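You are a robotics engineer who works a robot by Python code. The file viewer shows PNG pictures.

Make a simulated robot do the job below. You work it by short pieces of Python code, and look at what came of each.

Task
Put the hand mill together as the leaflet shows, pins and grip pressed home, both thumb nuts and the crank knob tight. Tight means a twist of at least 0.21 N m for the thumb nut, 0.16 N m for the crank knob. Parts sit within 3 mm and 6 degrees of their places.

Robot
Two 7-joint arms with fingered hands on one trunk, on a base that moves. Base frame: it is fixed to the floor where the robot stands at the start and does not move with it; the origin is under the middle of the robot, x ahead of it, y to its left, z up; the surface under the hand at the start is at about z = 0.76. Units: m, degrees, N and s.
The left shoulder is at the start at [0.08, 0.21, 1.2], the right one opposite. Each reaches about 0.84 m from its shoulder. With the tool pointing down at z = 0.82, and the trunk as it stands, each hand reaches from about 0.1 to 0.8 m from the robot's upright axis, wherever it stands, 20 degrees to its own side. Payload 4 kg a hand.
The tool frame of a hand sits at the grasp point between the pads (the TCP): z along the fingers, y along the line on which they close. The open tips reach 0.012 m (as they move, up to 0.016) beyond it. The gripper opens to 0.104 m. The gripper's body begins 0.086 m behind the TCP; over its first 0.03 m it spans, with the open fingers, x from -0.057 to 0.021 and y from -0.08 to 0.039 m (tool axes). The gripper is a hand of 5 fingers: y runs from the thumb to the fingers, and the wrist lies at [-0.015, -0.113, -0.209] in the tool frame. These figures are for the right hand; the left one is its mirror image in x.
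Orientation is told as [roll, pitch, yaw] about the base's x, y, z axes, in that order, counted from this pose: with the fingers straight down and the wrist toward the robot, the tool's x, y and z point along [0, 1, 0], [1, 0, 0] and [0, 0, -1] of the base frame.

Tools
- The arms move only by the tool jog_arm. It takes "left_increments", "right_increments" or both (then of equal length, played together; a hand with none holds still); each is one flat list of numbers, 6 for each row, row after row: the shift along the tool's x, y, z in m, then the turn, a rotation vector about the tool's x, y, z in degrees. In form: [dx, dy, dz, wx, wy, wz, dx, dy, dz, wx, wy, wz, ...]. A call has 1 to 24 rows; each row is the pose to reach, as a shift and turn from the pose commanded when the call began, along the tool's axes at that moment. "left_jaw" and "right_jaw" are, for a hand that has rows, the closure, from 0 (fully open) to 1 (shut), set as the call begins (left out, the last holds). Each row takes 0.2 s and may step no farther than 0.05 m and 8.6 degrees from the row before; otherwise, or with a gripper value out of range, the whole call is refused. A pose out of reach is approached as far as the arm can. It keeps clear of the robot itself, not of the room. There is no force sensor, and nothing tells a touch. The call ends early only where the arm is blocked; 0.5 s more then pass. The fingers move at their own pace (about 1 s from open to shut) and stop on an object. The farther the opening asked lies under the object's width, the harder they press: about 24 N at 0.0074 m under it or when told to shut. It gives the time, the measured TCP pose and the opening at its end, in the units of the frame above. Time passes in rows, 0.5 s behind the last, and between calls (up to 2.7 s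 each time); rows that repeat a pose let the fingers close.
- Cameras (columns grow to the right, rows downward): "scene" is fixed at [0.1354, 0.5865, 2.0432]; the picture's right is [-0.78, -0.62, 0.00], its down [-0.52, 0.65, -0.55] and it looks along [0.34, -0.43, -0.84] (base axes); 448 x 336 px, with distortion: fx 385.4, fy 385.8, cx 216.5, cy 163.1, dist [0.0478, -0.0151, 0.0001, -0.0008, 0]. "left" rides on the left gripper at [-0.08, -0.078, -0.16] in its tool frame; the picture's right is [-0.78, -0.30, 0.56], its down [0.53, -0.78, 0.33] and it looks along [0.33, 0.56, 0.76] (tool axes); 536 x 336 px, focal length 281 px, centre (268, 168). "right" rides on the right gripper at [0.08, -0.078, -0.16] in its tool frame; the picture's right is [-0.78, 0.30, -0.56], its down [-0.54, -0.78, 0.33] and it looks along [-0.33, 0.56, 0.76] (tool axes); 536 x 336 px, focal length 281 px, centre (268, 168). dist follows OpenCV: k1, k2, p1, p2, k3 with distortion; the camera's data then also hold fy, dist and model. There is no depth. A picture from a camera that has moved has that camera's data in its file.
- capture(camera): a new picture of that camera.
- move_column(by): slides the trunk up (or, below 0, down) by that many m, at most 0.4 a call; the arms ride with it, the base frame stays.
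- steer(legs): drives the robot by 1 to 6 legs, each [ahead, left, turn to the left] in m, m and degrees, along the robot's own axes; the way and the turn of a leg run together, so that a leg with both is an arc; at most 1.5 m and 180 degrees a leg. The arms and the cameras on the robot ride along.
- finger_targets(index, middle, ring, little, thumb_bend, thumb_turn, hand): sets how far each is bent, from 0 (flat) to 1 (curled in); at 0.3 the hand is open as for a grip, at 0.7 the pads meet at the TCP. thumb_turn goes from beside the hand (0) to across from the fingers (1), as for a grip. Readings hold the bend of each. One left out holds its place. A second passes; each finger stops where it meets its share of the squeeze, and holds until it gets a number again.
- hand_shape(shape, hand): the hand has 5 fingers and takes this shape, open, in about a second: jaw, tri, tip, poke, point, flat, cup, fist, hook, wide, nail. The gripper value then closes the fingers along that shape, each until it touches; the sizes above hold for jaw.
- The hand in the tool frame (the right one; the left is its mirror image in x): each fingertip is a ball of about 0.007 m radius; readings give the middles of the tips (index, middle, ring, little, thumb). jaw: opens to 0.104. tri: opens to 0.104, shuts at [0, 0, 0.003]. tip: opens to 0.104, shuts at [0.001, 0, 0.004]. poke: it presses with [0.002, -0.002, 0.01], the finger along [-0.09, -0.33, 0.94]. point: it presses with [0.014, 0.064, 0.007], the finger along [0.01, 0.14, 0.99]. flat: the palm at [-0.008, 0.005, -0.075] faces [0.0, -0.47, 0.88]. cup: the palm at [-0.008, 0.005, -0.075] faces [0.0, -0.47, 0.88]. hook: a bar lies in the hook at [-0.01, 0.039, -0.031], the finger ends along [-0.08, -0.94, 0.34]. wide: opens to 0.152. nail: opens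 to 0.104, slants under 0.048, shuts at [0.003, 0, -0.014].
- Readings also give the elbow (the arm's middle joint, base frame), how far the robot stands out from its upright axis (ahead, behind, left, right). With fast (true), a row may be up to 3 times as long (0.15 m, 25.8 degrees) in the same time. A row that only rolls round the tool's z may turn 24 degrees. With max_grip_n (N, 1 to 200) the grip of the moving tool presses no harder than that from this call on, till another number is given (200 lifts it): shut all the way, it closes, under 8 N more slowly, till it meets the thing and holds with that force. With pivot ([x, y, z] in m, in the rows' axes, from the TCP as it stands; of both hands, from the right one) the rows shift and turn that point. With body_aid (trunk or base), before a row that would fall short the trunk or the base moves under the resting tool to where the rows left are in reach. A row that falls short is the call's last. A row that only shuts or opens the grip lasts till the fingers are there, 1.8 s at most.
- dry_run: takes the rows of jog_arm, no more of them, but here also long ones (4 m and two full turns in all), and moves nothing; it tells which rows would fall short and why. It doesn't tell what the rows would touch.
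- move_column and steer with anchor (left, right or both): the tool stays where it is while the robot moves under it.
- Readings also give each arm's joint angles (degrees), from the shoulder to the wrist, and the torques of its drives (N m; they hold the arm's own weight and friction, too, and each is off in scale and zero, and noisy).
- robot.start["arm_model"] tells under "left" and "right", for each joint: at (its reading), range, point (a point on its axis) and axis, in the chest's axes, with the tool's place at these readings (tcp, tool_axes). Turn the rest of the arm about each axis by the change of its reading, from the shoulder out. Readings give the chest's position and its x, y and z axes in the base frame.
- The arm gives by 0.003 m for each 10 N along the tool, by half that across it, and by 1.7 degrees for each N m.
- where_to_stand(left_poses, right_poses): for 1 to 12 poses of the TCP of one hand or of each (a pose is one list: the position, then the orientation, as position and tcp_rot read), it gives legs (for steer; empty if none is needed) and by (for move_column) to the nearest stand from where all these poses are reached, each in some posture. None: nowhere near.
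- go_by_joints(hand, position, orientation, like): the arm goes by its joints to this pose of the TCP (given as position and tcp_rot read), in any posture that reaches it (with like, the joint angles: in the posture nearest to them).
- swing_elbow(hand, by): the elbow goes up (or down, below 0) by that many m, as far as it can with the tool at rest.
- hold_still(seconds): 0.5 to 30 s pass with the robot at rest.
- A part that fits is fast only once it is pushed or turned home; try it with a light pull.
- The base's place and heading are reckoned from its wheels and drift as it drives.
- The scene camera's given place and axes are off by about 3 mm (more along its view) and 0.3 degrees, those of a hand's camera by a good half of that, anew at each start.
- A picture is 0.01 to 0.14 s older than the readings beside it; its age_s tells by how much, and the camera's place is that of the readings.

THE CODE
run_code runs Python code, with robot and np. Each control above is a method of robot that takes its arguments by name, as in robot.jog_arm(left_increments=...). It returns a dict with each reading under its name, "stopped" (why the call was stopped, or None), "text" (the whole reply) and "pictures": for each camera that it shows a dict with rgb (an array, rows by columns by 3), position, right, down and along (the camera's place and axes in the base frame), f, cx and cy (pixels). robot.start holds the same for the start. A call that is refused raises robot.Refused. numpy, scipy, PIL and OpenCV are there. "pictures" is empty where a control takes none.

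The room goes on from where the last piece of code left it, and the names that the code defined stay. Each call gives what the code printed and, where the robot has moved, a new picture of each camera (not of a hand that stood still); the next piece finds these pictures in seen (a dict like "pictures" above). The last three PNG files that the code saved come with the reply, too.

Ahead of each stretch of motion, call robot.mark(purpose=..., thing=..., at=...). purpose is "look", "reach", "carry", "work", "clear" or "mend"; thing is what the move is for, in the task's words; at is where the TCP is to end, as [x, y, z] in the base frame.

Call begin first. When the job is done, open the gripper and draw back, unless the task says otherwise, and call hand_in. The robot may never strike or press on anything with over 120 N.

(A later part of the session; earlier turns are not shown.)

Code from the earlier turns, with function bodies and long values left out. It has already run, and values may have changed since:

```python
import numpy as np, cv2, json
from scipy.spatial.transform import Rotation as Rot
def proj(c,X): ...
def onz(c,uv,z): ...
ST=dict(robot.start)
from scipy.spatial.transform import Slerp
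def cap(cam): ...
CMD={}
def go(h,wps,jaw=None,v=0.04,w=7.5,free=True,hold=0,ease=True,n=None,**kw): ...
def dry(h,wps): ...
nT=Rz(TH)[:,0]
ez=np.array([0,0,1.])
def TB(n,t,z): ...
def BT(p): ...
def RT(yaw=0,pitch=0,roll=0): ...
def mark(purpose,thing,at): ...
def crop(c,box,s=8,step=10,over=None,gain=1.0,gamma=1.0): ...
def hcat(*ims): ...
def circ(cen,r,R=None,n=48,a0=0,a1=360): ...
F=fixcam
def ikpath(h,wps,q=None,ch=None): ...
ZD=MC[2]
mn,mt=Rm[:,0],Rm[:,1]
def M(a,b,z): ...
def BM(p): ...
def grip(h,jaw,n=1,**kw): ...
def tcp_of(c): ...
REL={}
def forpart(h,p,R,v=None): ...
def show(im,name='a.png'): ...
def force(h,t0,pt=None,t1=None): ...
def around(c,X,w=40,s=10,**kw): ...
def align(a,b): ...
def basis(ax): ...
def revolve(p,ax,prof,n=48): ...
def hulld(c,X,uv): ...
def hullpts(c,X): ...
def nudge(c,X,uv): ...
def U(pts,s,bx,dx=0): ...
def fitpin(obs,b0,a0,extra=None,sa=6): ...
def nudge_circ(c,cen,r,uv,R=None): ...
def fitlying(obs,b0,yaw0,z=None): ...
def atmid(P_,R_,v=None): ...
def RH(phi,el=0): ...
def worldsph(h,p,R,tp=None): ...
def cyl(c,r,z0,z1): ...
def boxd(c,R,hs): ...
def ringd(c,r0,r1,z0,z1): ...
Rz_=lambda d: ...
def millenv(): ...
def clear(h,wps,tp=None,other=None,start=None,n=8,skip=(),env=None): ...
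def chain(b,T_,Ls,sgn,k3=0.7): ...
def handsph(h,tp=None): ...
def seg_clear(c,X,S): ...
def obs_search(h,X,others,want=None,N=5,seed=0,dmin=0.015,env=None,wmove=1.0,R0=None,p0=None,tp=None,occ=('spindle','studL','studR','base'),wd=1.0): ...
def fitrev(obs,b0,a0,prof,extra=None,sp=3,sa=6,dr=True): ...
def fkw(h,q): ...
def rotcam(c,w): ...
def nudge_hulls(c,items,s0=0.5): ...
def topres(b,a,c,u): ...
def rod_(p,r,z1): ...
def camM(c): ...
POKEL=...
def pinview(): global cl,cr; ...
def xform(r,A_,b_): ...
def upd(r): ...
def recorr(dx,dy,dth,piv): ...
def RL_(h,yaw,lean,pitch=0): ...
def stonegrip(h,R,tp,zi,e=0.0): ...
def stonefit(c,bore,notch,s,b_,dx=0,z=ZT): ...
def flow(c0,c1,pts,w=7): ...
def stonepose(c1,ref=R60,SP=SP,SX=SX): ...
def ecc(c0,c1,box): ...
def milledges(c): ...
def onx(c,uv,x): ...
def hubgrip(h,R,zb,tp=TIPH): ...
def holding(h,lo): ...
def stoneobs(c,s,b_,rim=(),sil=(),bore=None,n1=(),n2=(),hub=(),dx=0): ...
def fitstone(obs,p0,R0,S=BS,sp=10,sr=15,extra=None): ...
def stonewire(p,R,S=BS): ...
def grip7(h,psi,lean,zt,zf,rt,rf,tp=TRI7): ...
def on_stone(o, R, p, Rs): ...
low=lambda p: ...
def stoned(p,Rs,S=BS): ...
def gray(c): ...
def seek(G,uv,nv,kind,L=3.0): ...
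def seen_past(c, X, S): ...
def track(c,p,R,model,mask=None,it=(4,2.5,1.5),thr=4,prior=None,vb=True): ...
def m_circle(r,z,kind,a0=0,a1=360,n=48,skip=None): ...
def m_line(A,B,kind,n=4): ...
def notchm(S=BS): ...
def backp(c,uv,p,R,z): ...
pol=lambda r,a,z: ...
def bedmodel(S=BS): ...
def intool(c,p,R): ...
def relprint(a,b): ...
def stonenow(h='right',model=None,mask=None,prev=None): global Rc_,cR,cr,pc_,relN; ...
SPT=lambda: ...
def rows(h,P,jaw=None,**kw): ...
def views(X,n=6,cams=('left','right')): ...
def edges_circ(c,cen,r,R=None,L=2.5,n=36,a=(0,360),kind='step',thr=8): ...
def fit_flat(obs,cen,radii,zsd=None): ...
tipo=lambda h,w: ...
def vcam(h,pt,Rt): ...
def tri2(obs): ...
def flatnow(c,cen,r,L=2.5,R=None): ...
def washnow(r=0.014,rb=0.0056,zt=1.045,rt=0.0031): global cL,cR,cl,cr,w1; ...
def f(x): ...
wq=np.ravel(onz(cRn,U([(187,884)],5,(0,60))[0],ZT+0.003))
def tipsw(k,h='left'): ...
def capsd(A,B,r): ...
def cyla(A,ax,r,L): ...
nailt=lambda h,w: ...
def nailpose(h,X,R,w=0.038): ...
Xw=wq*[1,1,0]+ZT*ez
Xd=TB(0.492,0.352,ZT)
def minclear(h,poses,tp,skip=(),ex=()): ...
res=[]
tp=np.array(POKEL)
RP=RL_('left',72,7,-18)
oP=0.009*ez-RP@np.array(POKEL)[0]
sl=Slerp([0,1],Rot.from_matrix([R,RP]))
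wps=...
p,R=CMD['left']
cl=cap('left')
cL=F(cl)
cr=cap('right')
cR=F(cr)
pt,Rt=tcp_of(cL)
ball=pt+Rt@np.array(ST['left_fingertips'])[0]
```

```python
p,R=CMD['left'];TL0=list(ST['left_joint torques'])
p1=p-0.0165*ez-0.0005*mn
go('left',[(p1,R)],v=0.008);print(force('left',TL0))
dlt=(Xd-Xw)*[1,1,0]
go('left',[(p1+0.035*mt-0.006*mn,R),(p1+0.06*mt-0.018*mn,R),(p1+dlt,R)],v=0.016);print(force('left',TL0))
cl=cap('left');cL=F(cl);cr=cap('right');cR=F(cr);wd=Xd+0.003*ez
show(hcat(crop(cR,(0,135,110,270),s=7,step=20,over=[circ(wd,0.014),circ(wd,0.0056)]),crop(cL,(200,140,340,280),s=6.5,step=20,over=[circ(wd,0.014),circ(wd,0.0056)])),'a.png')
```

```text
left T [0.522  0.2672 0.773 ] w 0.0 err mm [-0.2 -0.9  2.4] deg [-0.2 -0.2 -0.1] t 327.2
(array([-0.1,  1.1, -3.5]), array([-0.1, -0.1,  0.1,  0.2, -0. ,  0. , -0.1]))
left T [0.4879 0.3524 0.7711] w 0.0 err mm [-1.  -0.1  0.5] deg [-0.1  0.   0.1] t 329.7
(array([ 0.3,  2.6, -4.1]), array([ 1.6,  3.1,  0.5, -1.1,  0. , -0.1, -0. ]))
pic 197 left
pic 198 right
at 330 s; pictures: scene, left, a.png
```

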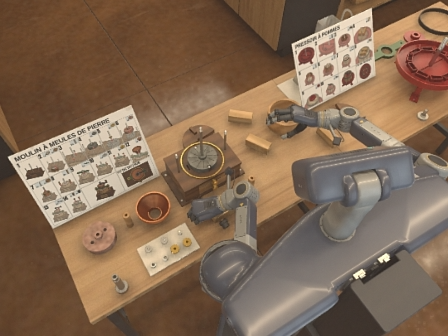

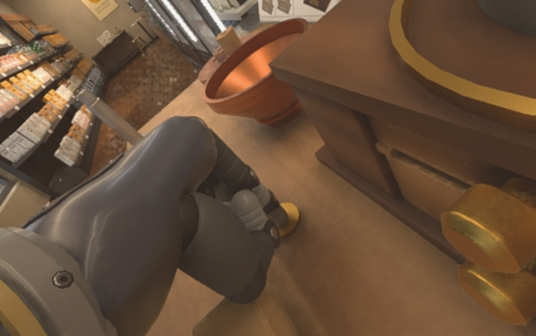

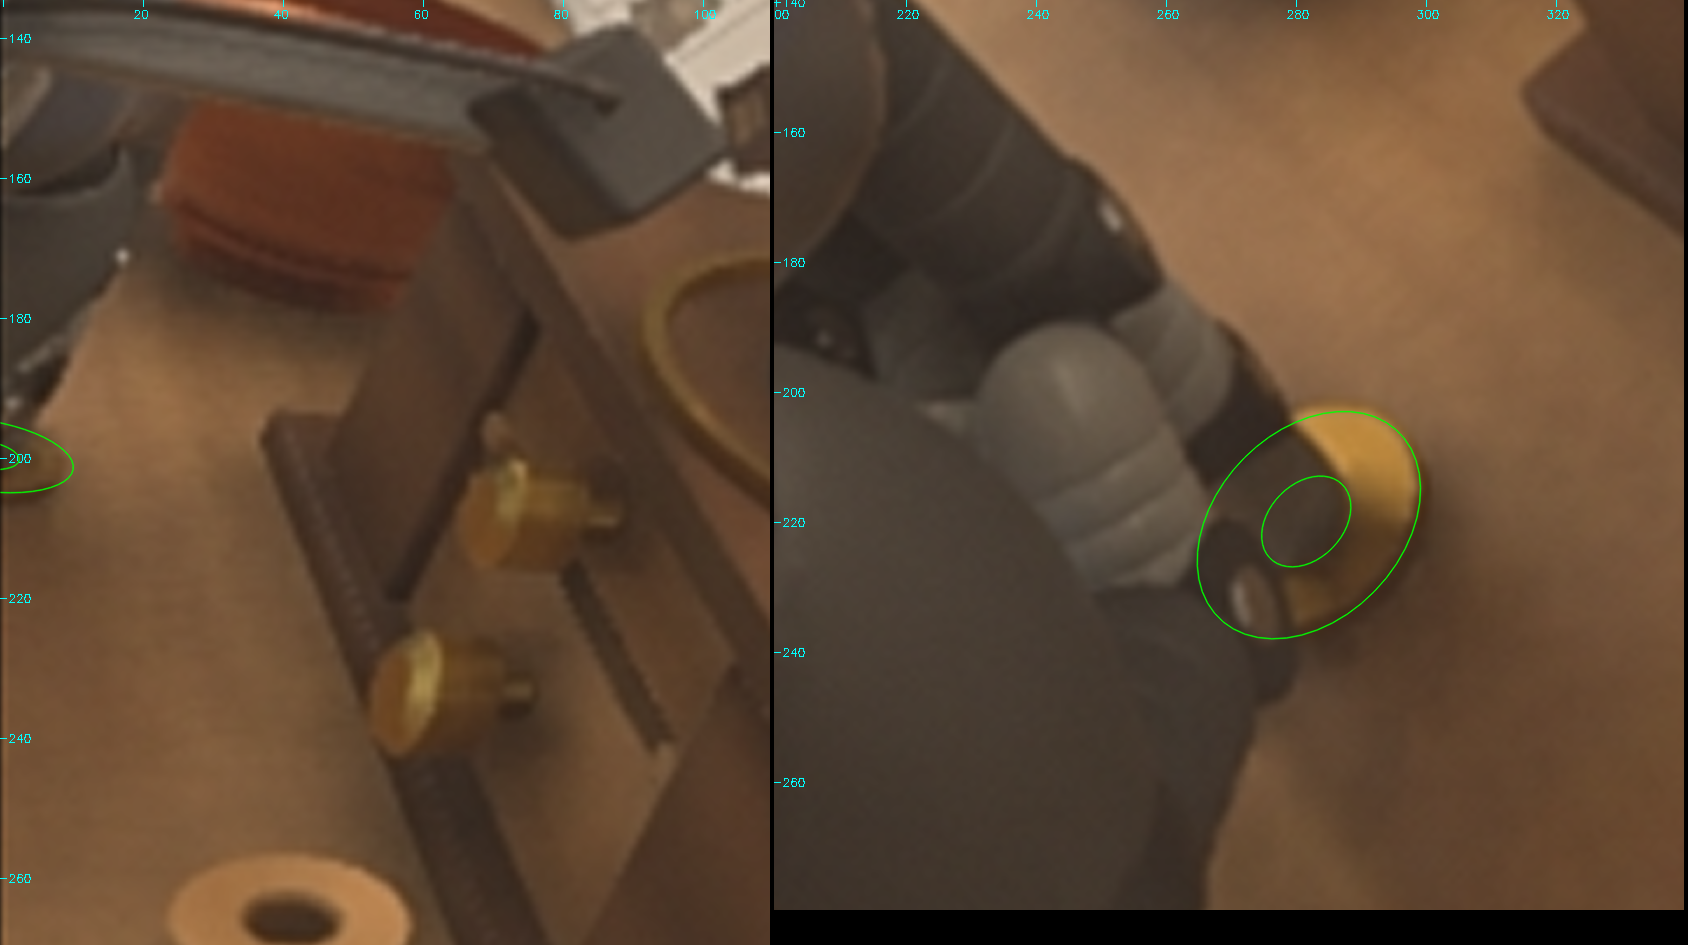

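```python
for psi in (-20,0,20,40,55,70):
    R=RT(psi);p,_=nailpose('left',Xd,R);print(psi,end=' ')
    clear('left',[(p,R)],tp=nailt('left',0.038),start=(p+0.04*ez,R),skip=('table',))
    clear('left',[(p+0.05*ez,R)],tp=tipo('left',0.104),start=(p+0.051*ez,R),skip=('table',))
    p2,_=nailpose('left',M(0,0,1.05),R);ikpath('left',[(p,R),(p2,R)])
```

```text
-20 left {'base': (-5, np.float64(0.12), 15), 'foot': (4, np.float64(1.0), 17), 'hopper': (14, np.float64(1.0), 37)}
left {'base': (-12, np.float64(0.12), 19), 'foot': (23, np.float64(1.0), 19)}
left [0.4937 0.3536 0.7551] [-37.   0.  30.  98.   8. -62. -14.] err 0.0 0.0 elbow [0.1  0.45 0.9 ]
left [0.6304 0.2423 1.0441] [-31.  59.  18.  79. -13. -98. -10.] err 0.0 0.0 elbow [0.33 0.31 1.03]
0 left {'base': (-10, np.float64(0.12), 15), 'foot': (1, np.float64(1.0), 17), 'hopper': (13, np.float64(1.0), 36)}
left {'base': (-13, np.float64(0.12), 19), 'foot': (23, np.float64(1.0), 19)}
left [0.493  0.3541 0.7551] [-42.  -1.  26.  99. -10. -63.  18.] err 0.0 0.0 elbow [0.1  0.45 0.9 ]
left [0.6297 0.2428 1.0441] [-40.  60.  24.  78. -33. -96.   6.] err 0.0 0.0 elbow [0.31 0.28 1.04]
20 left {'base': (-2, np.float64(0.12), 15), 'foot': (3, np.float64(1.0), 17), 'hopper': (20, np.float64(1.0), 36), 'block': (26, np.float64(1.0), 48)}
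left {'base': (1, np.float64(0.12), 16), 'hopper': (21, np.float64(0.12), 19), 'foot': (23, np.float64(1.0), 19)}
left [0.4922 0.3543 0.7551] [-49.   2.  27.  97. -26. -71.  45.] err 0.0 0.0 elbow [0.11 0.44 0.9 ]
left [0.6289 0.243  1.0441] [-52.  67.  39.  73. -60. -90.  20.] err 0.1 0.0 elbow [0.28 0.22 1.07]
40 left {'foot': (9, np.float64(1.0), 17), 'block': (12, np.float64(1.0), 47), 'base': (13, np.float64(0.25), 13), 'hopper': (15, np.float64(0.5), 15)}
left {'hopper': (9, np.float64(0.12), 19), 'block': (12, np.float64(1.0), 51), 'base': (14, np.float64(1.0), 14), 'foot': (26, np.float64(1.0), 19)}
left [0.4914 0.3543 0.7551] [-59.   9.  34.  91. -38. -82.  64.] err 0.0 0.0 elbow [0.13 0.41 0.9 ]
left [0.6281 0.2429 1.0441] [-54.  73.  44.  63. -76. -92.  41.] err 0.0 0.0 elbow [0.27 0.21 1.1 ]
55 left {'block': (6, np.float64(1.0), 48), 'hopper': (12, np.float64(0.5), 15), 'foot': (17, np.float64(1.0), 17), 'base': (19, np.float64(0.5), 12)}
left {'block': (3, np.float64(1.0), 51), 'hopper': (7, np.float64(0.12), 19), 'base': (24, np.float64(1.0), 14)}
left [0.4909 0.354  0.7551] [-66.  16.  45.  85. -47. -87.  75.] err 0.0 0.0 elbow [0.14 0.37 0.91]
left [0.6275 0.2427 1.0441] [-55.  80.  54.  53. -91. -93.  59.] err 0.0 0.0 elbow [0.28 0.19 1.14]
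70 left {'block': (3, np.float64(1.0), 48), 'hopper': (14, np.float64(0.5), 15), 'base': (25, np.float64(0.62), 0), 'foot': (28, np.float64(1.0), 17)}
left {'block': (1, np.float64(1.0), 51), 'hopper': (12, np.float64(0.12), 19)}
left [0.4904 0.3537 0.7551] [-66.  24.  50.  78. -55. -92.  85.] err 0.0 0.0 elbow [0.15 0.33 0.92]
left [0.6271 0.2423 1.0441] [ -51.   85.   58.   41.  -99. -100.   77.] err 0.0 0.0 elbow [0.29 0.2  1.16]
at 330 s; pictures: none, as the robot has not moved
```

```python
RN=RT(43);pN,_=nailpose('left',Xd,RN)
p,R=CMD['left'];sl=Slerp([0,1],Rot.from_matrix([R,RN]))
wps=[(p+0.012*ez,sl(0.05).as_matrix(),0.012),(pN+0.075*ez-0.004*nT,RN)]
clear('left',wps,tp=POKEL,skip=('table',));clear('left',[(wps[-1][0]+1e-4,RN)],start=wps[-1],tp=tipo('left',0.104))
mark('mend','brass washer',pN)
go('left',wps,v=0.03,w=7.5)
upd(robot.hand_shape(shape='nail',hand='left'))
go('left',[(pN+0.05*ez,RN),(pN+0.014*ez,RN)],jaw=1-0.038/0.104,v=0.018,max_grip_n=5)
print(np.array(ST['left_fingertips']),ST['left_width'])
cl=cap('left');cL=F(cl);wd=flatnow(cL,Xd+0.003*ez,0.014)
pt,Rt=tcp_of(cL);tw=pt+np.array(ST['left_fingertips'])[[0,4]]@Rt.T;print(BT(tw.mean(0)).round(4),tw[:,2])
show(around(cL,wd,w=50,s=9,over=[circ(wd,0.014),circ(wd,0.0056),tw[0],tw[1],np.r_[tw.mean(0)[:2],0.764]]),'a.png')
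```

```text
left {'block': (3, np.float64(0.12), 47), 'base': (29, np.float64(2.0), 15)}
left {'hopper': (11, np.float64(1.0), 19), 'base': (22, np.float64(0.12), 15)}
left T [0.4864 0.3552 0.831 ] w 0.0 err mm [-0.9  1.   0.8] deg [ 0.2 -0.4 -0.2] t 331.7
left T [0.4911 0.3547 0.7681] w 0.0398 err mm [-0.2  0.5 -1. ] deg [ 0.   0.1 -0.1] t 334.5
[[-0.0008  0.0261 -0.0133]
 [ 0.0087 -0.0039 -0.0479]
 [ 0.0251 -0.0078 -0.056 ]
 [ 0.0365 -0.008  -0.0619]
 [-0.0006 -0.0272 -0.0156]] 0.0398
pic 199 left
n 48 good 44 T [0.4919 0.3547 0.7622]
[0.4911 0.3546 0.7827] [0.7815 0.7839]
box (228, 168, 328, 268) s 9
at 334 s; pictures: scene, left, a.png
```

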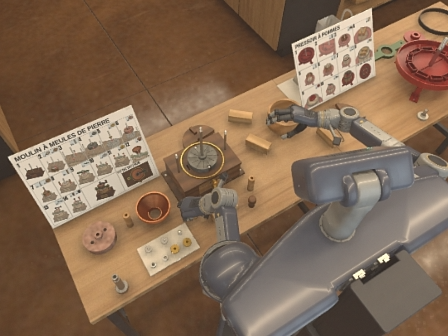

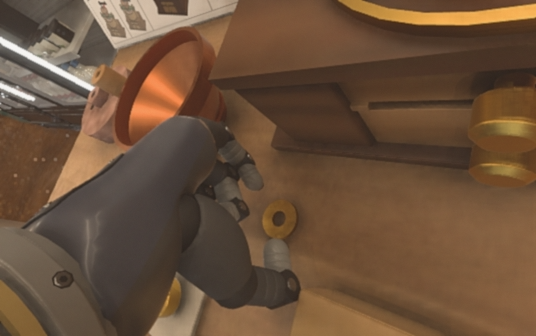

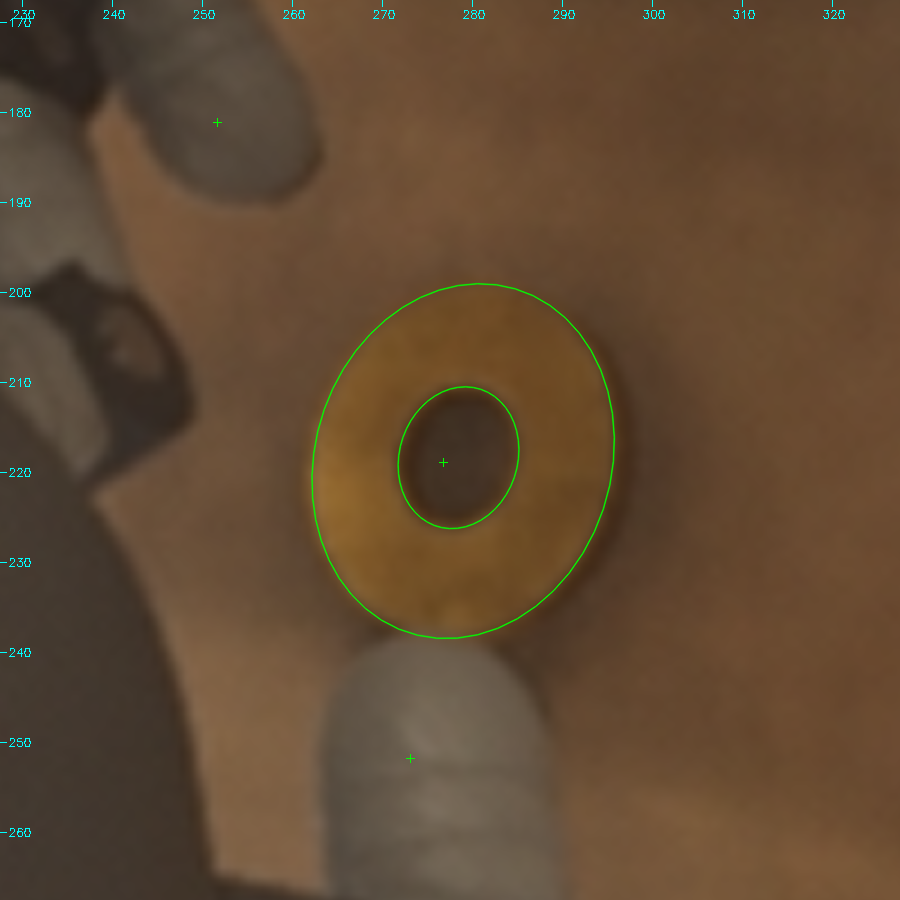

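```python
p,R=CMD['left'];TL0=list(ST['left_joint torques'])
go('left',[(p-0.0155*ez+0.0004*nT,R)],v=0.007);print(force('left',TL0))
grip('left',1.0,n=3,max_grip_n=5);print(force('left',TL0))
cl=cap('left');cL0=F(cl)
mark('carry','brass washer',M(0,0,1.03))
p,R=CMD['left'];go('left',[(p+0.024*ez,R)],v=0.008)
print(np.array(ST['left_fingertips']))
cl=cap('left');cL=F(cl)
show(hcat(crop(cL0,(230,165,320,265),s=9,step=20,gamma=0.7),crop(cL,(230,165,320,265),s=9,step=20,gamma=0.7)),'a.png')
```

```text
left T [0.4913 0.3524 0.7542] w 0.0379 err mm [-0.4 -1.9  0.6] deg [ 0.   0.1 -0.1] t 335.6
(array([-0.7,  0. ,  0.3]), array([-0.3,  0.2,  0. , -0.1, -0. , -0. ,  0.1]))
left grip w 0.0229 bend [0.72, 0.94, 0.95, 0.97, 0.5, 1.0] err [-0.4 -1.8  0.7] t 336.7
[[-0.0025  0.0172 -0.0135]
 [ 0.0088 -0.004  -0.0478]
 [ 0.0248 -0.0069 -0.0554]
 [ 0.0362 -0.0076 -0.0618]
 [-0.0019 -0.0199 -0.015 ]]
(array([-0.3,  0.3, -0.2]), array([-0.4, -0. , -0.1, -0.1, -0. ,  0. ,  0. ]))
pic 200 left
left T [0.4922 0.3553 0.7777] w 0.0201 err mm [0.6 1.2 0.1] deg [ 0.   0.1 -0.1] t 338.3
[[-0.0026  0.0174 -0.0132]
 [ 0.0092 -0.0028 -0.0572]
 [ 0.0251 -0.006  -0.0637]
 [ 0.0371 -0.006  -0.0694]
 [-0.0019 -0.0198 -0.0138]]
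pic 201 left
at 338 s; pictures: scene, left, a.png
```

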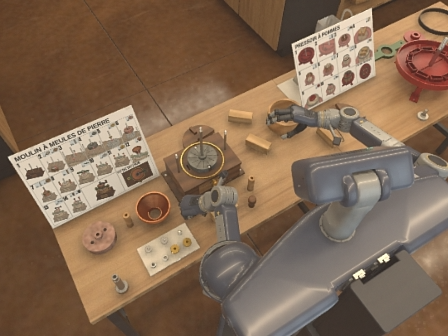

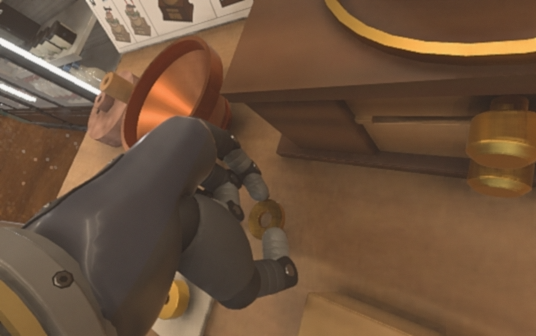

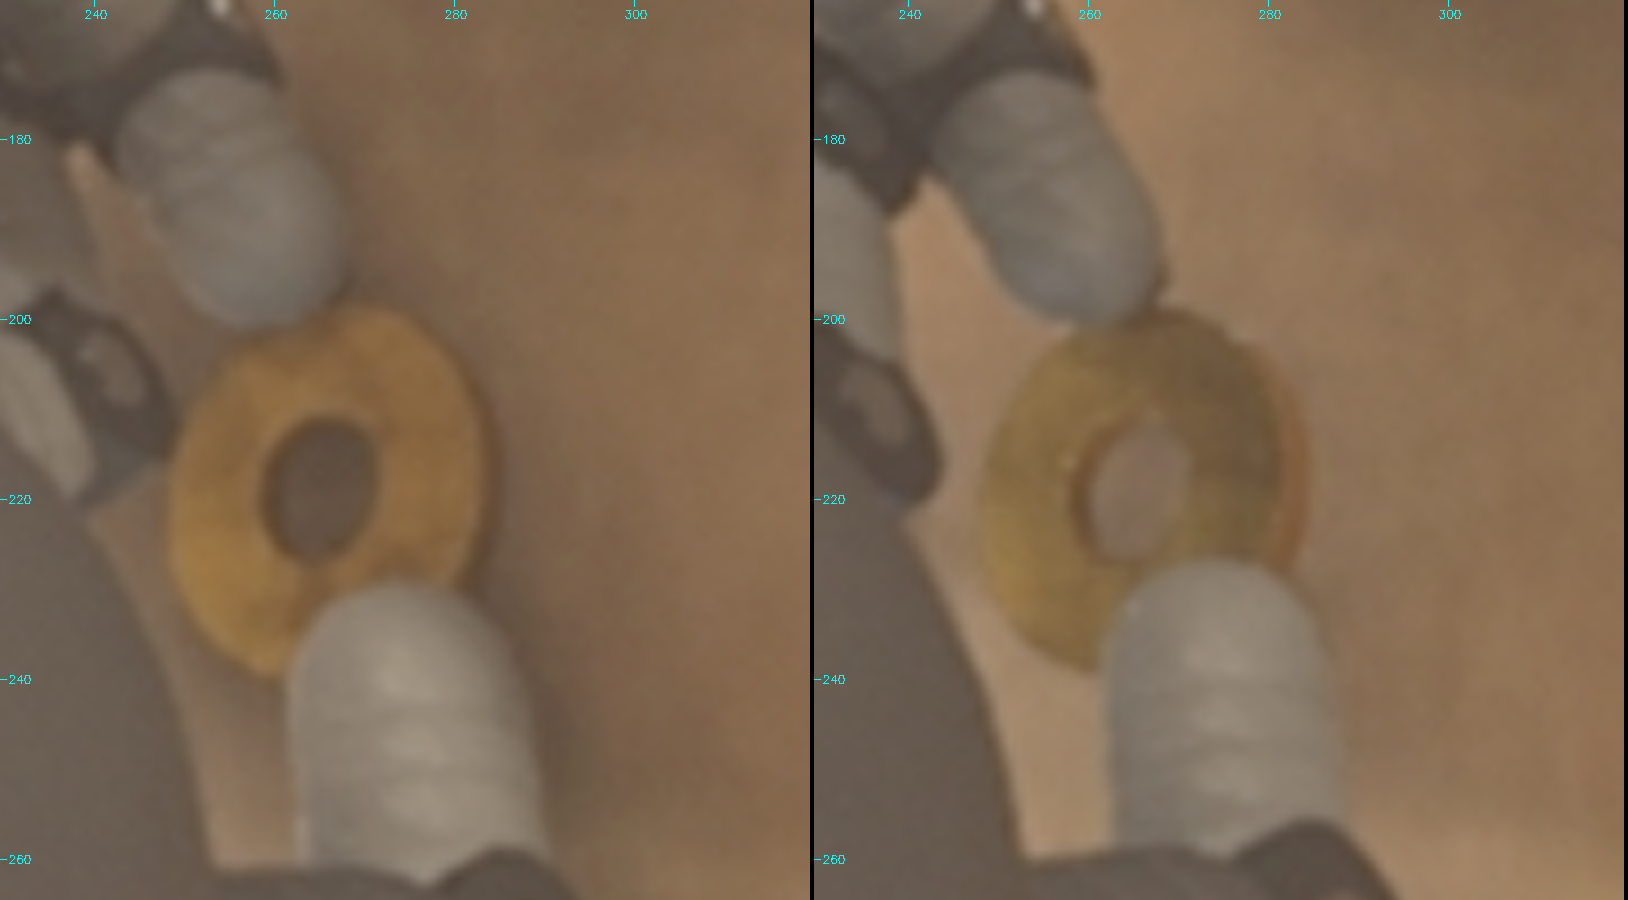

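```python
def washmodel(c,p,R,r=0.014,rb=0.0056,th=0.003,n=60):
    """visible outline: outer silhouette and the see-through part of the hole"""
    v=R.T@(np.asarray(c['position'])-p);m=[]
    for a in np.linspace(0,2*np.pi,n,endpoint=False):
        e=np.array([np.cos(a),np.sin(a),0]);t=np.array([-e[1],e[0],0]);f_=(v-r*e)@e>0
        m.append((r*e-[0,0,th if f_==(v[2]>0) else 0],t,'step'))
        if int(round(a/(2*np.pi)*n))%2==0:
            f_=(v-rb*e)@e<0;m.append((rb*e-[0,0,th if f_==(v[2]>0) else 0],t,'step'))
    return m
def tipmask(c,h,tp=None,grow=0.001):
    pt,Rt=tcp_of(c);S=worldsph(h,pt,Rt,np.array(c[h+'_tips']) if tp is None else tp)[:-3];m=np.zeros(c['rgb'].shape[:2],np.uint8);o=np.asarray(c['position'])
    for s in S:
        d=(s[:3]-o)@np.asarray(c['along'])
        if d>0.03: u=proj(c,s[None,:3])[0];cv2.circle(m,(int(round(u[0])),int(round(u[1]))),int((s[3]+grow)/d*281),1,-1)
    return m
def washfit(c,p,R,h='left',zsd=0.001,**k):
    p0=p;mk=tipmask(c,h);v=(p-c['position']);v/=np.linalg.norm(v)
    for it in ((3,2),(1.5,1.2)): p,R=track(c,p,R,washmodel(c,p,R,**k),mask=mk,it=it,thr=3,prior=lambda q,Q:[(q-p0)@v/zsd],vb=len(it) and it[0]<2)
    return p,R
washwire=lambda p,R,r=0.014,rb=0.0056,th=0.003:[circ(p,r,R),circ(p-th*R[:,2],r,R),circ(p,rb,R),circ(p-th*R[:,2],rb,R)]
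p0_,R0_=washfit(cL0,np.ravel(onz(cL0,(265.1,219),0.7635)),np.eye(3));rw0=intool(cL0,p0_,R0_)
pt,Rt=tcp_of(cL);pw,Rw=washfit(cL,pt+Rt@rw0[0],Rot.from_rotvec(Rt[:,1]*np.radians(8)).as_matrix()@Rt@rw0[1]);rw1=intool(cL,pw,Rw);print(rw0[0]);relprint(rw0,rw1)
show(hcat(crop(cL0,(240,190,295,250),s=14,step=20,gamma=0.7,over=washwire(p0_,R0_)),crop(cL,(240,190,295,250),s=14,step=20,gamma=0.7,over=washwire(pw,Rw))),'a.png')
```

```text
n 56 med 0.17 sd [0.24 0.58 0.84 0.87 0.96 2.51] | T [0.4885 0.3525 0.7639] lean [-5.8  3.4] heading 45.1
n 69 med 0.23 sd [0.29 0.7  1.02 0.73 0.93 2.07] | T [0.4903 0.3532 0.7884] lean [ 3.7 -0.1] heading 45.5
[ 0.0011 -0.0026 -0.0107]
   in hand: shift [-0.7 -0.4 -0.2] turn [ 4.6  9.  -0.3]
at 338 s; pictures: a.png
```

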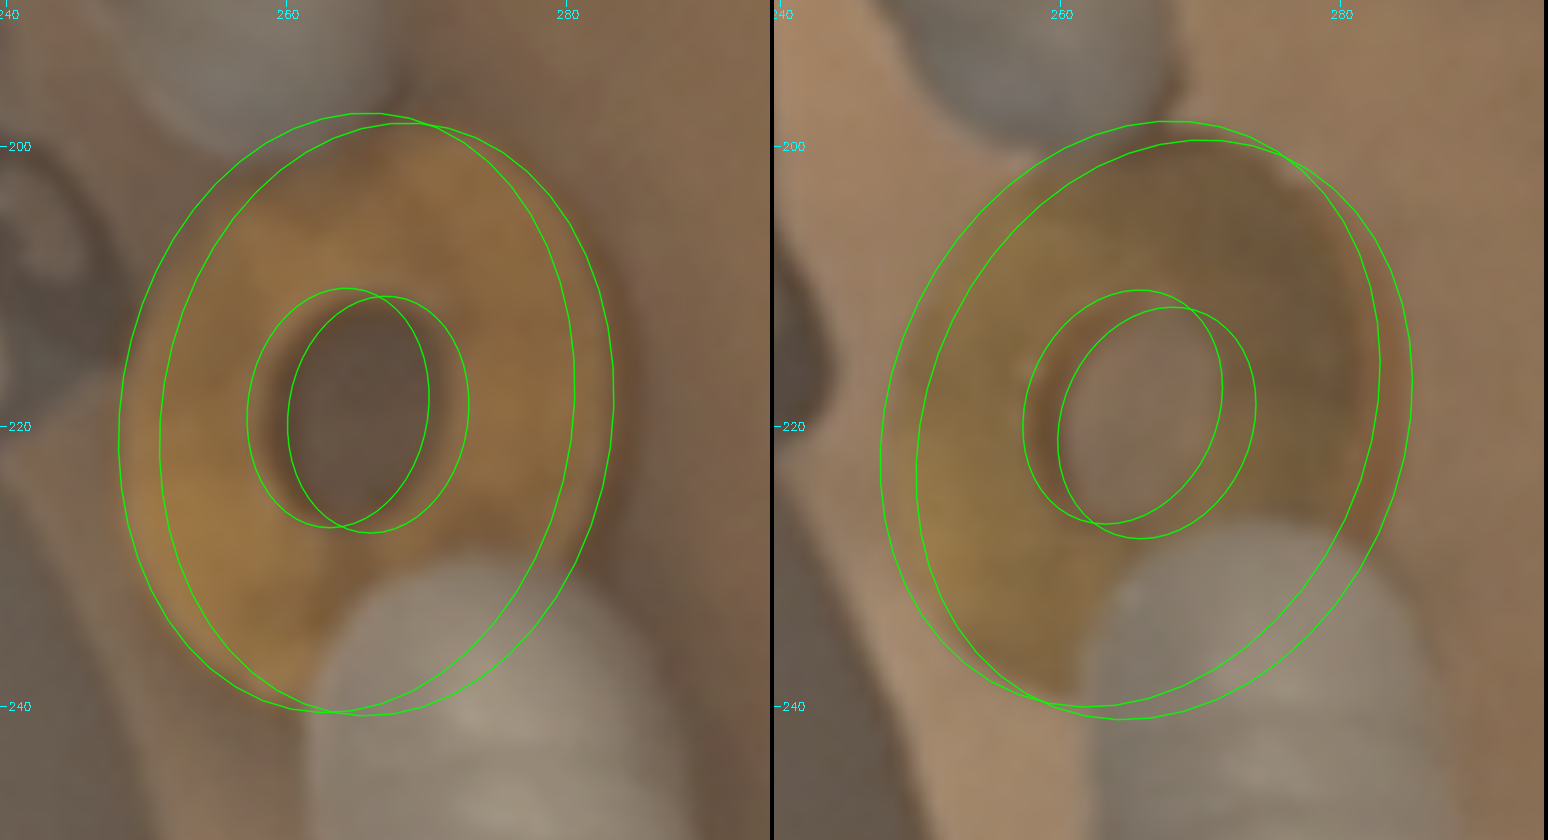

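```python
REL['left']=(rw1[0],Rt.T)   # keep the hand upright
Rq=Rz_(-8)
wps=[forpart('left',TB(0.495,0.345,0.88),Rz_(-2)),forpart('left',TB(0.555,0.30,1.01),Rz_(-6)),forpart('left',M(-0.02,0.016,1.060),Rq),forpart('left',M(0,0,1.0535),Rq,0.008)]
clear('left',wps);ikpath('left',wps)
go('left',wps,v=0.035,w=6,hold=1);holding('left',0.015);print(np.array(ST['left_fingertips'])[[0,4]])
def washnow(zt=1.045,rt=0.0031,AXp=None,**k):
    global cl,cL,pw,Rw,cr,cR,rw1
    cl=cap('left');cL=F(cl);pt,Rt=tcp_of(cL);pw,Rw=washfit(cL,pt+Rt@rw1[0],Rt@rw1[1],**k);r2=intool(cL,pw,Rw);relprint(rw1,r2);rw1=r2;print('washer',BM(pw).round(4))
    cr=cap('right');cR=F(cr);A=M(0,0,zt) if AXp is None else AXp
    show(hcat(around(cL,pw,w=30,s=15,over=washwire(pw,Rw,**k)[2:]+[(circ(A,rt),(255,0,0)),(circ(A-0.013*ez,0.005),(255,0,0)),(circ(A-(zt-ZD-0.0365)*ez,0.005),(255,0,0))],gamma=0.8),around(cR,A,w=22,s=20,over=washwire(pw,Rw,**k)[:2]+[(circ(A,0.0035),(255,0,0))],gamma=0.8)),'a.png')
washnow()
```

```text
left {'spindle': (9, np.float64(4.0), 51), 'base': (12, np.float64(0.25), 14), 'hopper': (19, np.float64(0.12), 15), 'block': (25, np.float64(0.12), 49)}
left [0.4975 0.3466 0.8691] [-65.  24.  44. 102. -48. -94.  47.] err 0.0 0.0 elbow [0.15 0.34 0.92]
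left [0.5576 0.3014 0.9991] [-63.  58.  50.  91. -71. -92.  27.] err 0.0 0.0 elbow [0.22 0.22 1.03]
left [0.6111 0.2578 1.0491] [-56.  70.  44.  72. -73. -92.  32.] err 0.0 0.0 elbow [0.26 0.21 1.09]
left [0.6313 0.242  1.0426] [-56.  74.  50.  65. -78. -87.  36.] err 0.0 0.0 elbow [0.27 0.2  1.11]
left T [0.6312 0.2417 1.0415] w 0.02 err mm [-0.1 -0.3 -1.1] deg [ 0.1 -0.1  0.2] t 341.6
width 0.02
[[-0.0026  0.0174 -0.0132]
 [-0.0019 -0.0198 -0.0138]]
pic 202 left
n 60 med 0.08 sd [0.29 0.51 0.79 0.98 0.68 4.29] | T [0.629  0.2403 1.0521] lean [2.  2.6] heading 36.3
   in hand: shift [-0.4 -0.   0. ] turn [ 0.5 -3.7  1.2]
washer [ 0.0003 -0.0004  1.0521]
pic 203 right
box (234, 188, 294, 248) s 15
box (184, 65, 228, 109) s 20
at 342 s; pictures: scene, left, a.png
```

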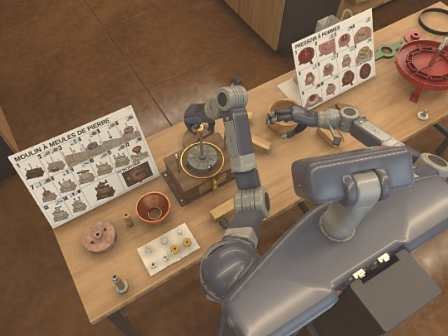

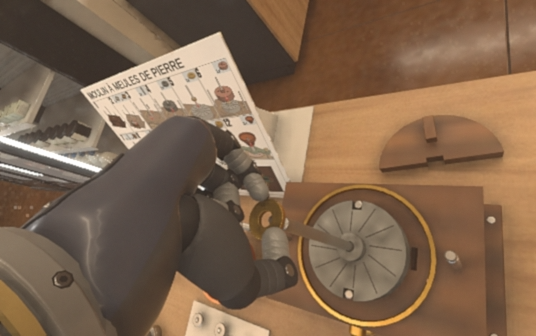

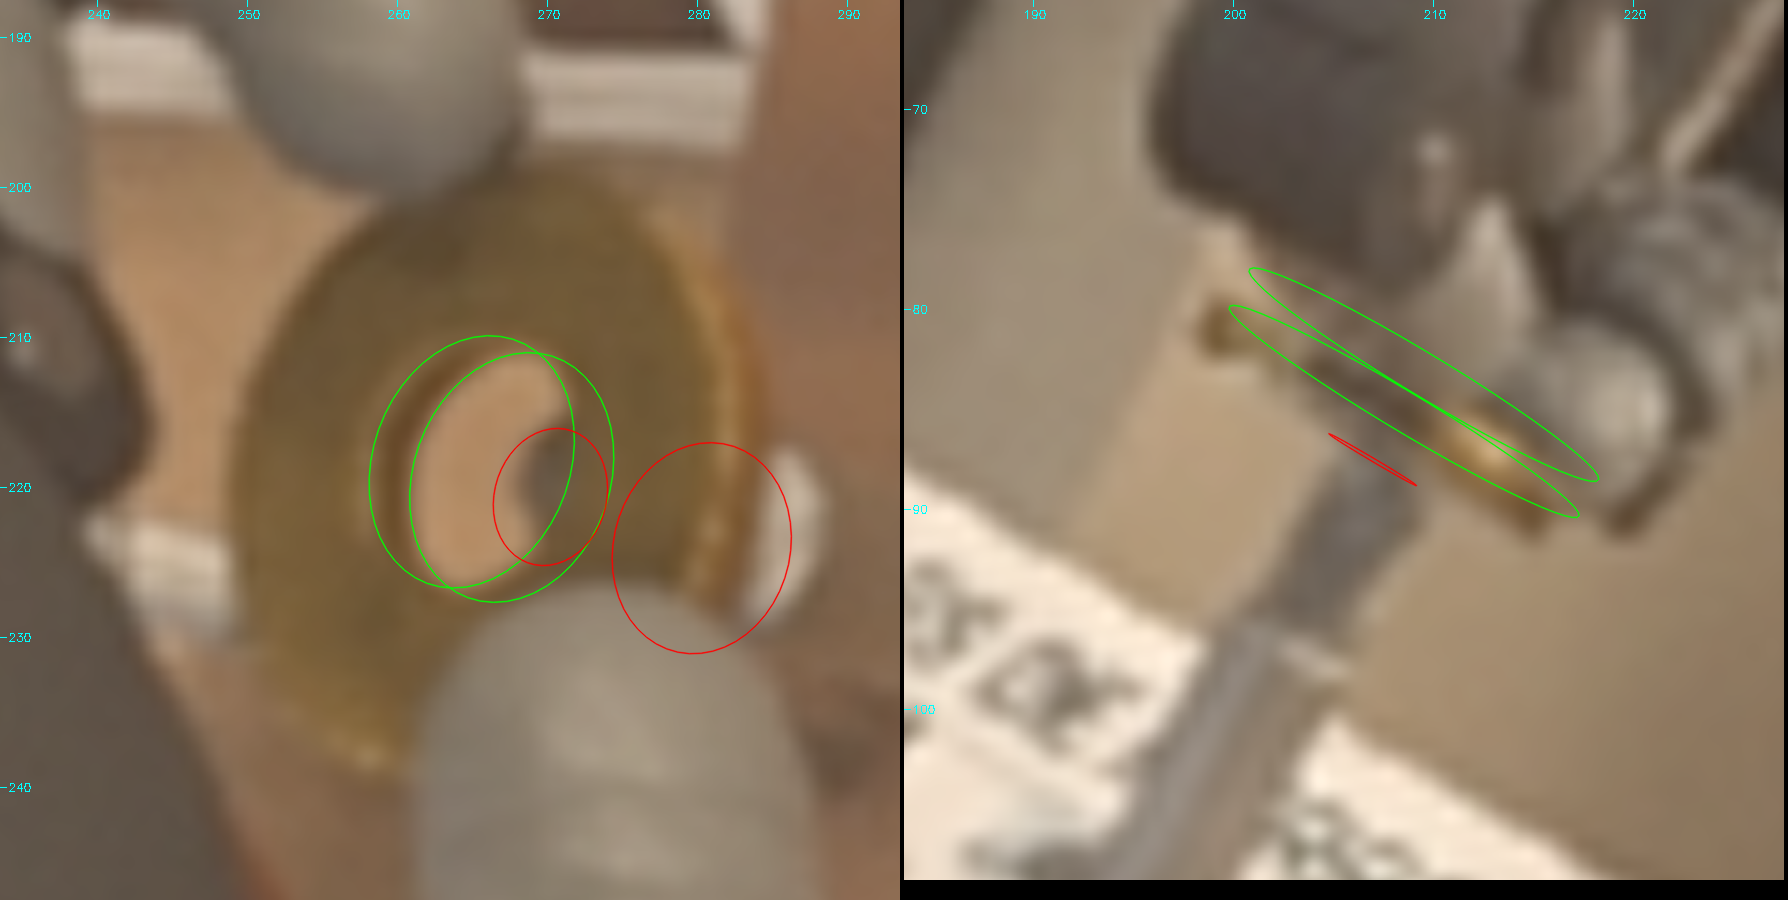

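```python
show(hcat(crop(cL,(245,195,305,245),s=15,step=10,gamma=0.8),crop(cR,(190,72,225,105),s=28,step=5,gamma=0.8)),'a.png')
for c in (cL,cR): print(proj(c,np.array([M(0,0,1.045),M(0,0,1.032),pw-0.0015*Rw[:,2]])).round(2).tolist())
```

```text
[[270.16, 220.61], [280.21, 223.99], [266.18, 218.73]]
[[206.94, 87.49], [202.7, 95.45], [209.08, 84.24]]
at 342 s; pictures: a.png
```

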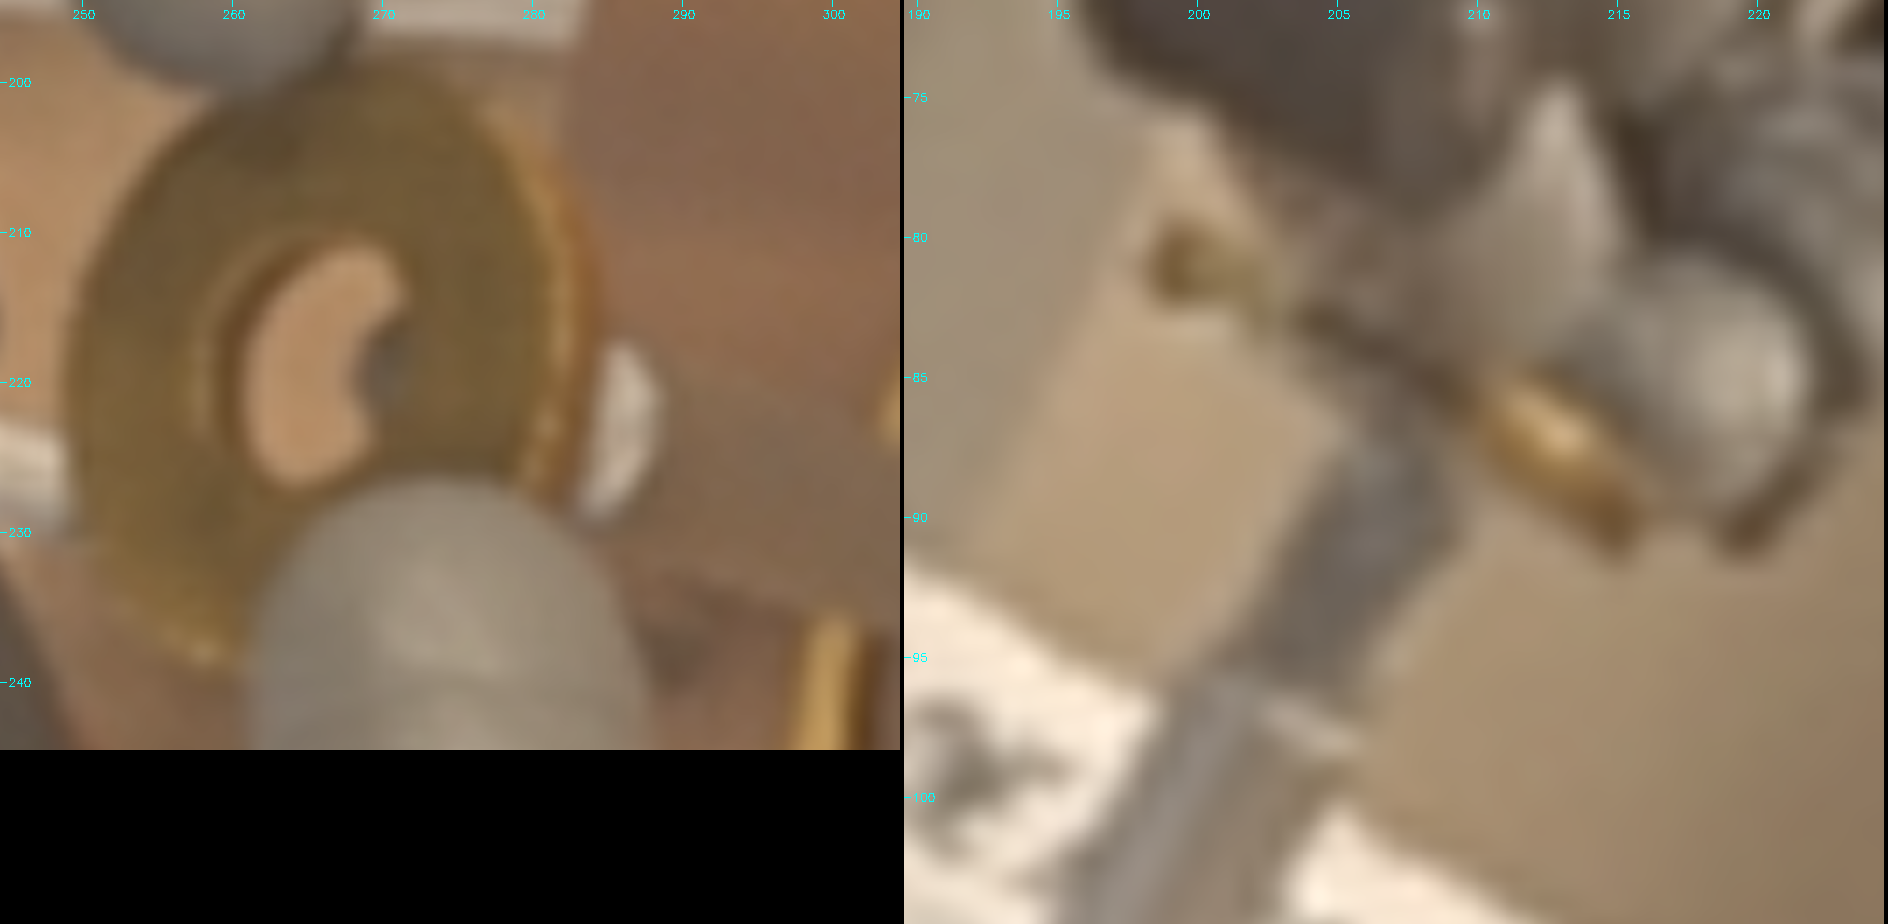

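```python
uR=lambda p:U([p],28,(190,72),904)[0]
SHL=M(0,0,1.032)
cRn=nudge(cR,SHL,uR((1268,712)));cLn=nudge(cL,SHL,np.array([280.21+1.9,223.99-0.9]))
print('tip R',proj(cRn,M(0,0,1.045)[None]),uR((1395,478)))
X,r_=tri2([(cLn,np.array([266.18,218.73])),(cRn,(uR((1148,250))+uR((1645,545)))/2)]);print(BM(X).round(4),r_)
```

```text
tip R [[206.7538  88.9985]] [207.0536  88.5893]
[-0.0004  0.0019  1.0493] [-0.1  0.1  0.1  0.2]
at 342 s; pictures: none, as the robot has not moved
```

```python
p,R=CMD['left'];pL_=tcp_of(cL)[0]
go('left',[(p+0.0004*mn-0.0019*mt-0.0005*ez,R)],v=0.003)
washnow()
show(hcat(crop(cL,(245,195,305,245),s=15,step=10,gamma=0.8),crop(cR,(190,72,225,105),s=28,step=5,gamma=0.8,over=[(circ(np.r_[(M(0,0,0)+0)[:2],1.049],0.014),(0,255,0))] and [])),'a.png')
for c in (cL,cR): print(proj(c,np.array([M(0,0,1.045),M(0,0,1.032),pw-0.0015*Rw[:,2]])).round(2).tolist())
```

```text
left T [0.632  0.2415 1.0418] w 0.02 err mm [ 0.2  1.5 -0.2] deg [ 0.1 -0.1  0.2] t 342.1
pic 204 left
n 68 med 0.12 sd [0.29 0.52 0.8  0.81 0.64 2.7 ] | T [0.63   0.2395 1.0532] lean [3.1 2.3] heading 36.4
   in hand: shift [-0.  -0.  -0.2] turn [0.8 0.9 0. ]
washer [ 0.0013 -0.0011  1.0532]
pic 205 right
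box (234, 188, 294, 248) s 15
box (184, 65, 228, 109) s 20
[[269.84, 222.2], [279.86, 225.5], [266.08, 218.75]]
[[206.86, 87.41], [202.62, 95.37], [210.11, 83.9]]
at 342 s; pictures: scene, a.png
```

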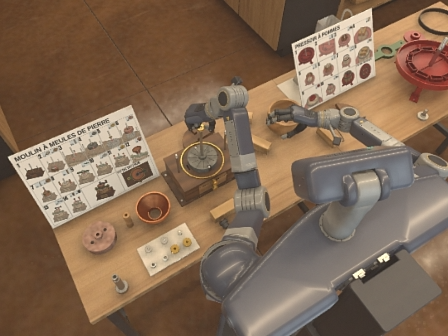

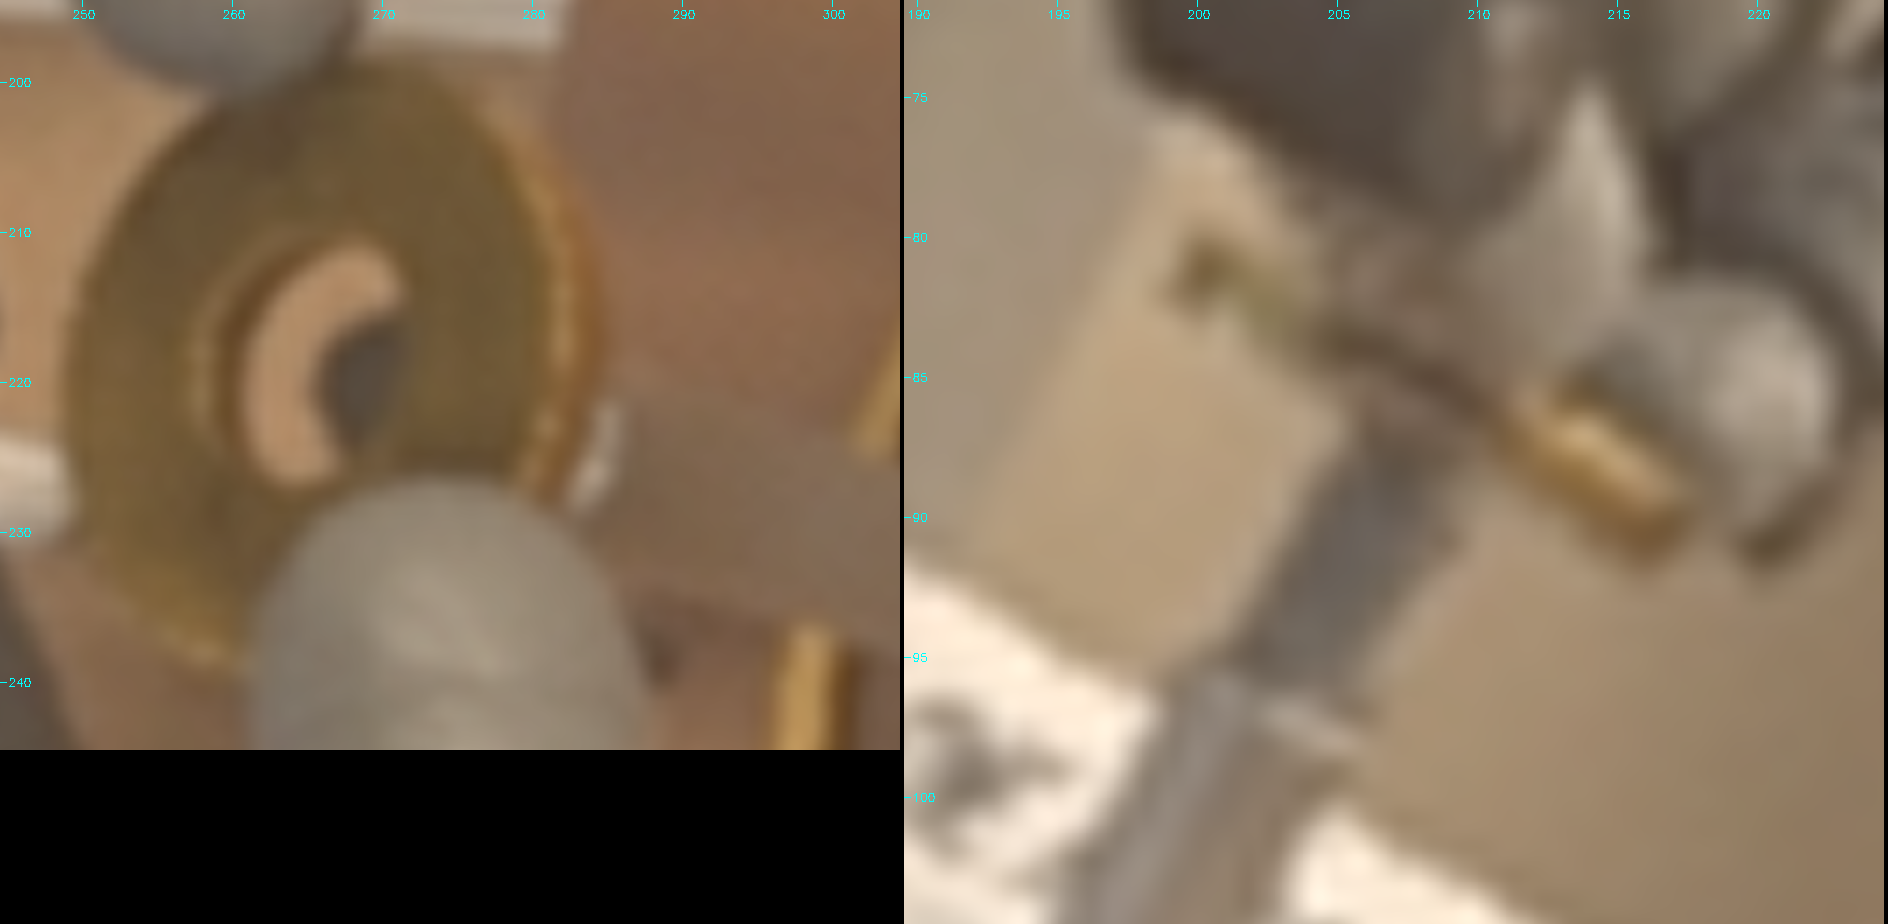

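```python
cRn=nudge(cR,SHL,uR((1268,712)));cLn=nudge(cL,M(0,0,1.045),np.array([269.4,220.3]))
X,r_=tri2([(cLn,np.array([266.08,218.75])),(cRn,(uR((1177,256))+uR((1680,552)))/2)]);print(BM(X).round(4),r_)
e=(X-M(0,0,0))*[1,1,0];assert np.linalg.norm(e)<0.0013
p,R=CMD['left']
go('left',[(p-e*0.7-0.002*ez,R),(p-e*0.7-0.0115*ez,R)],v=0.003)
washnow()
show(hcat(crop(cL,(240,195,300,245),s=15,step=10,gamma=0.8),crop(cR,(188,76,223,109),s=28,step=5,gamma=0.8)),'a.png')
for c in (cL,cR): print(proj(c,np.array([M(0,0,1.045),M(0,0,1.032),pw-0.0015*Rw[:,2]])).round(2).tolist())
```

```text
[ 0.0001 -0.0003  1.0497] [-0.1  0.1  0.2  0.3]
left T [0.6319 0.241  1.0298] w 0.0209 err mm [ 0.2  0.5 -0.7] deg [ 0.1 -0.1  0.2] t 343.7
pic 206 left
n 61 med 0.14 sd [0.29 0.52 0.8  0.76 0.78 2.13] | T [0.6295 0.2385 1.0407] lean [ 0.8 -0.9] heading 43.9
   in hand: shift [ 0.3 -0.4 -0.1] turn [-3.8  1.5 -7.5]
washer [ 0.0007 -0.0022  1.0407]
pic 207 right
box (234, 188, 294, 248) s 15
box (184, 65, 228, 109) s 20
[[257.84, 218.35], [268.93, 222.02], [265.75, 219.29]]
[[206.85, 87.44], [202.61, 95.4], [206.11, 91.68]]
at 344 s; pictures: scene, left, a.png
```

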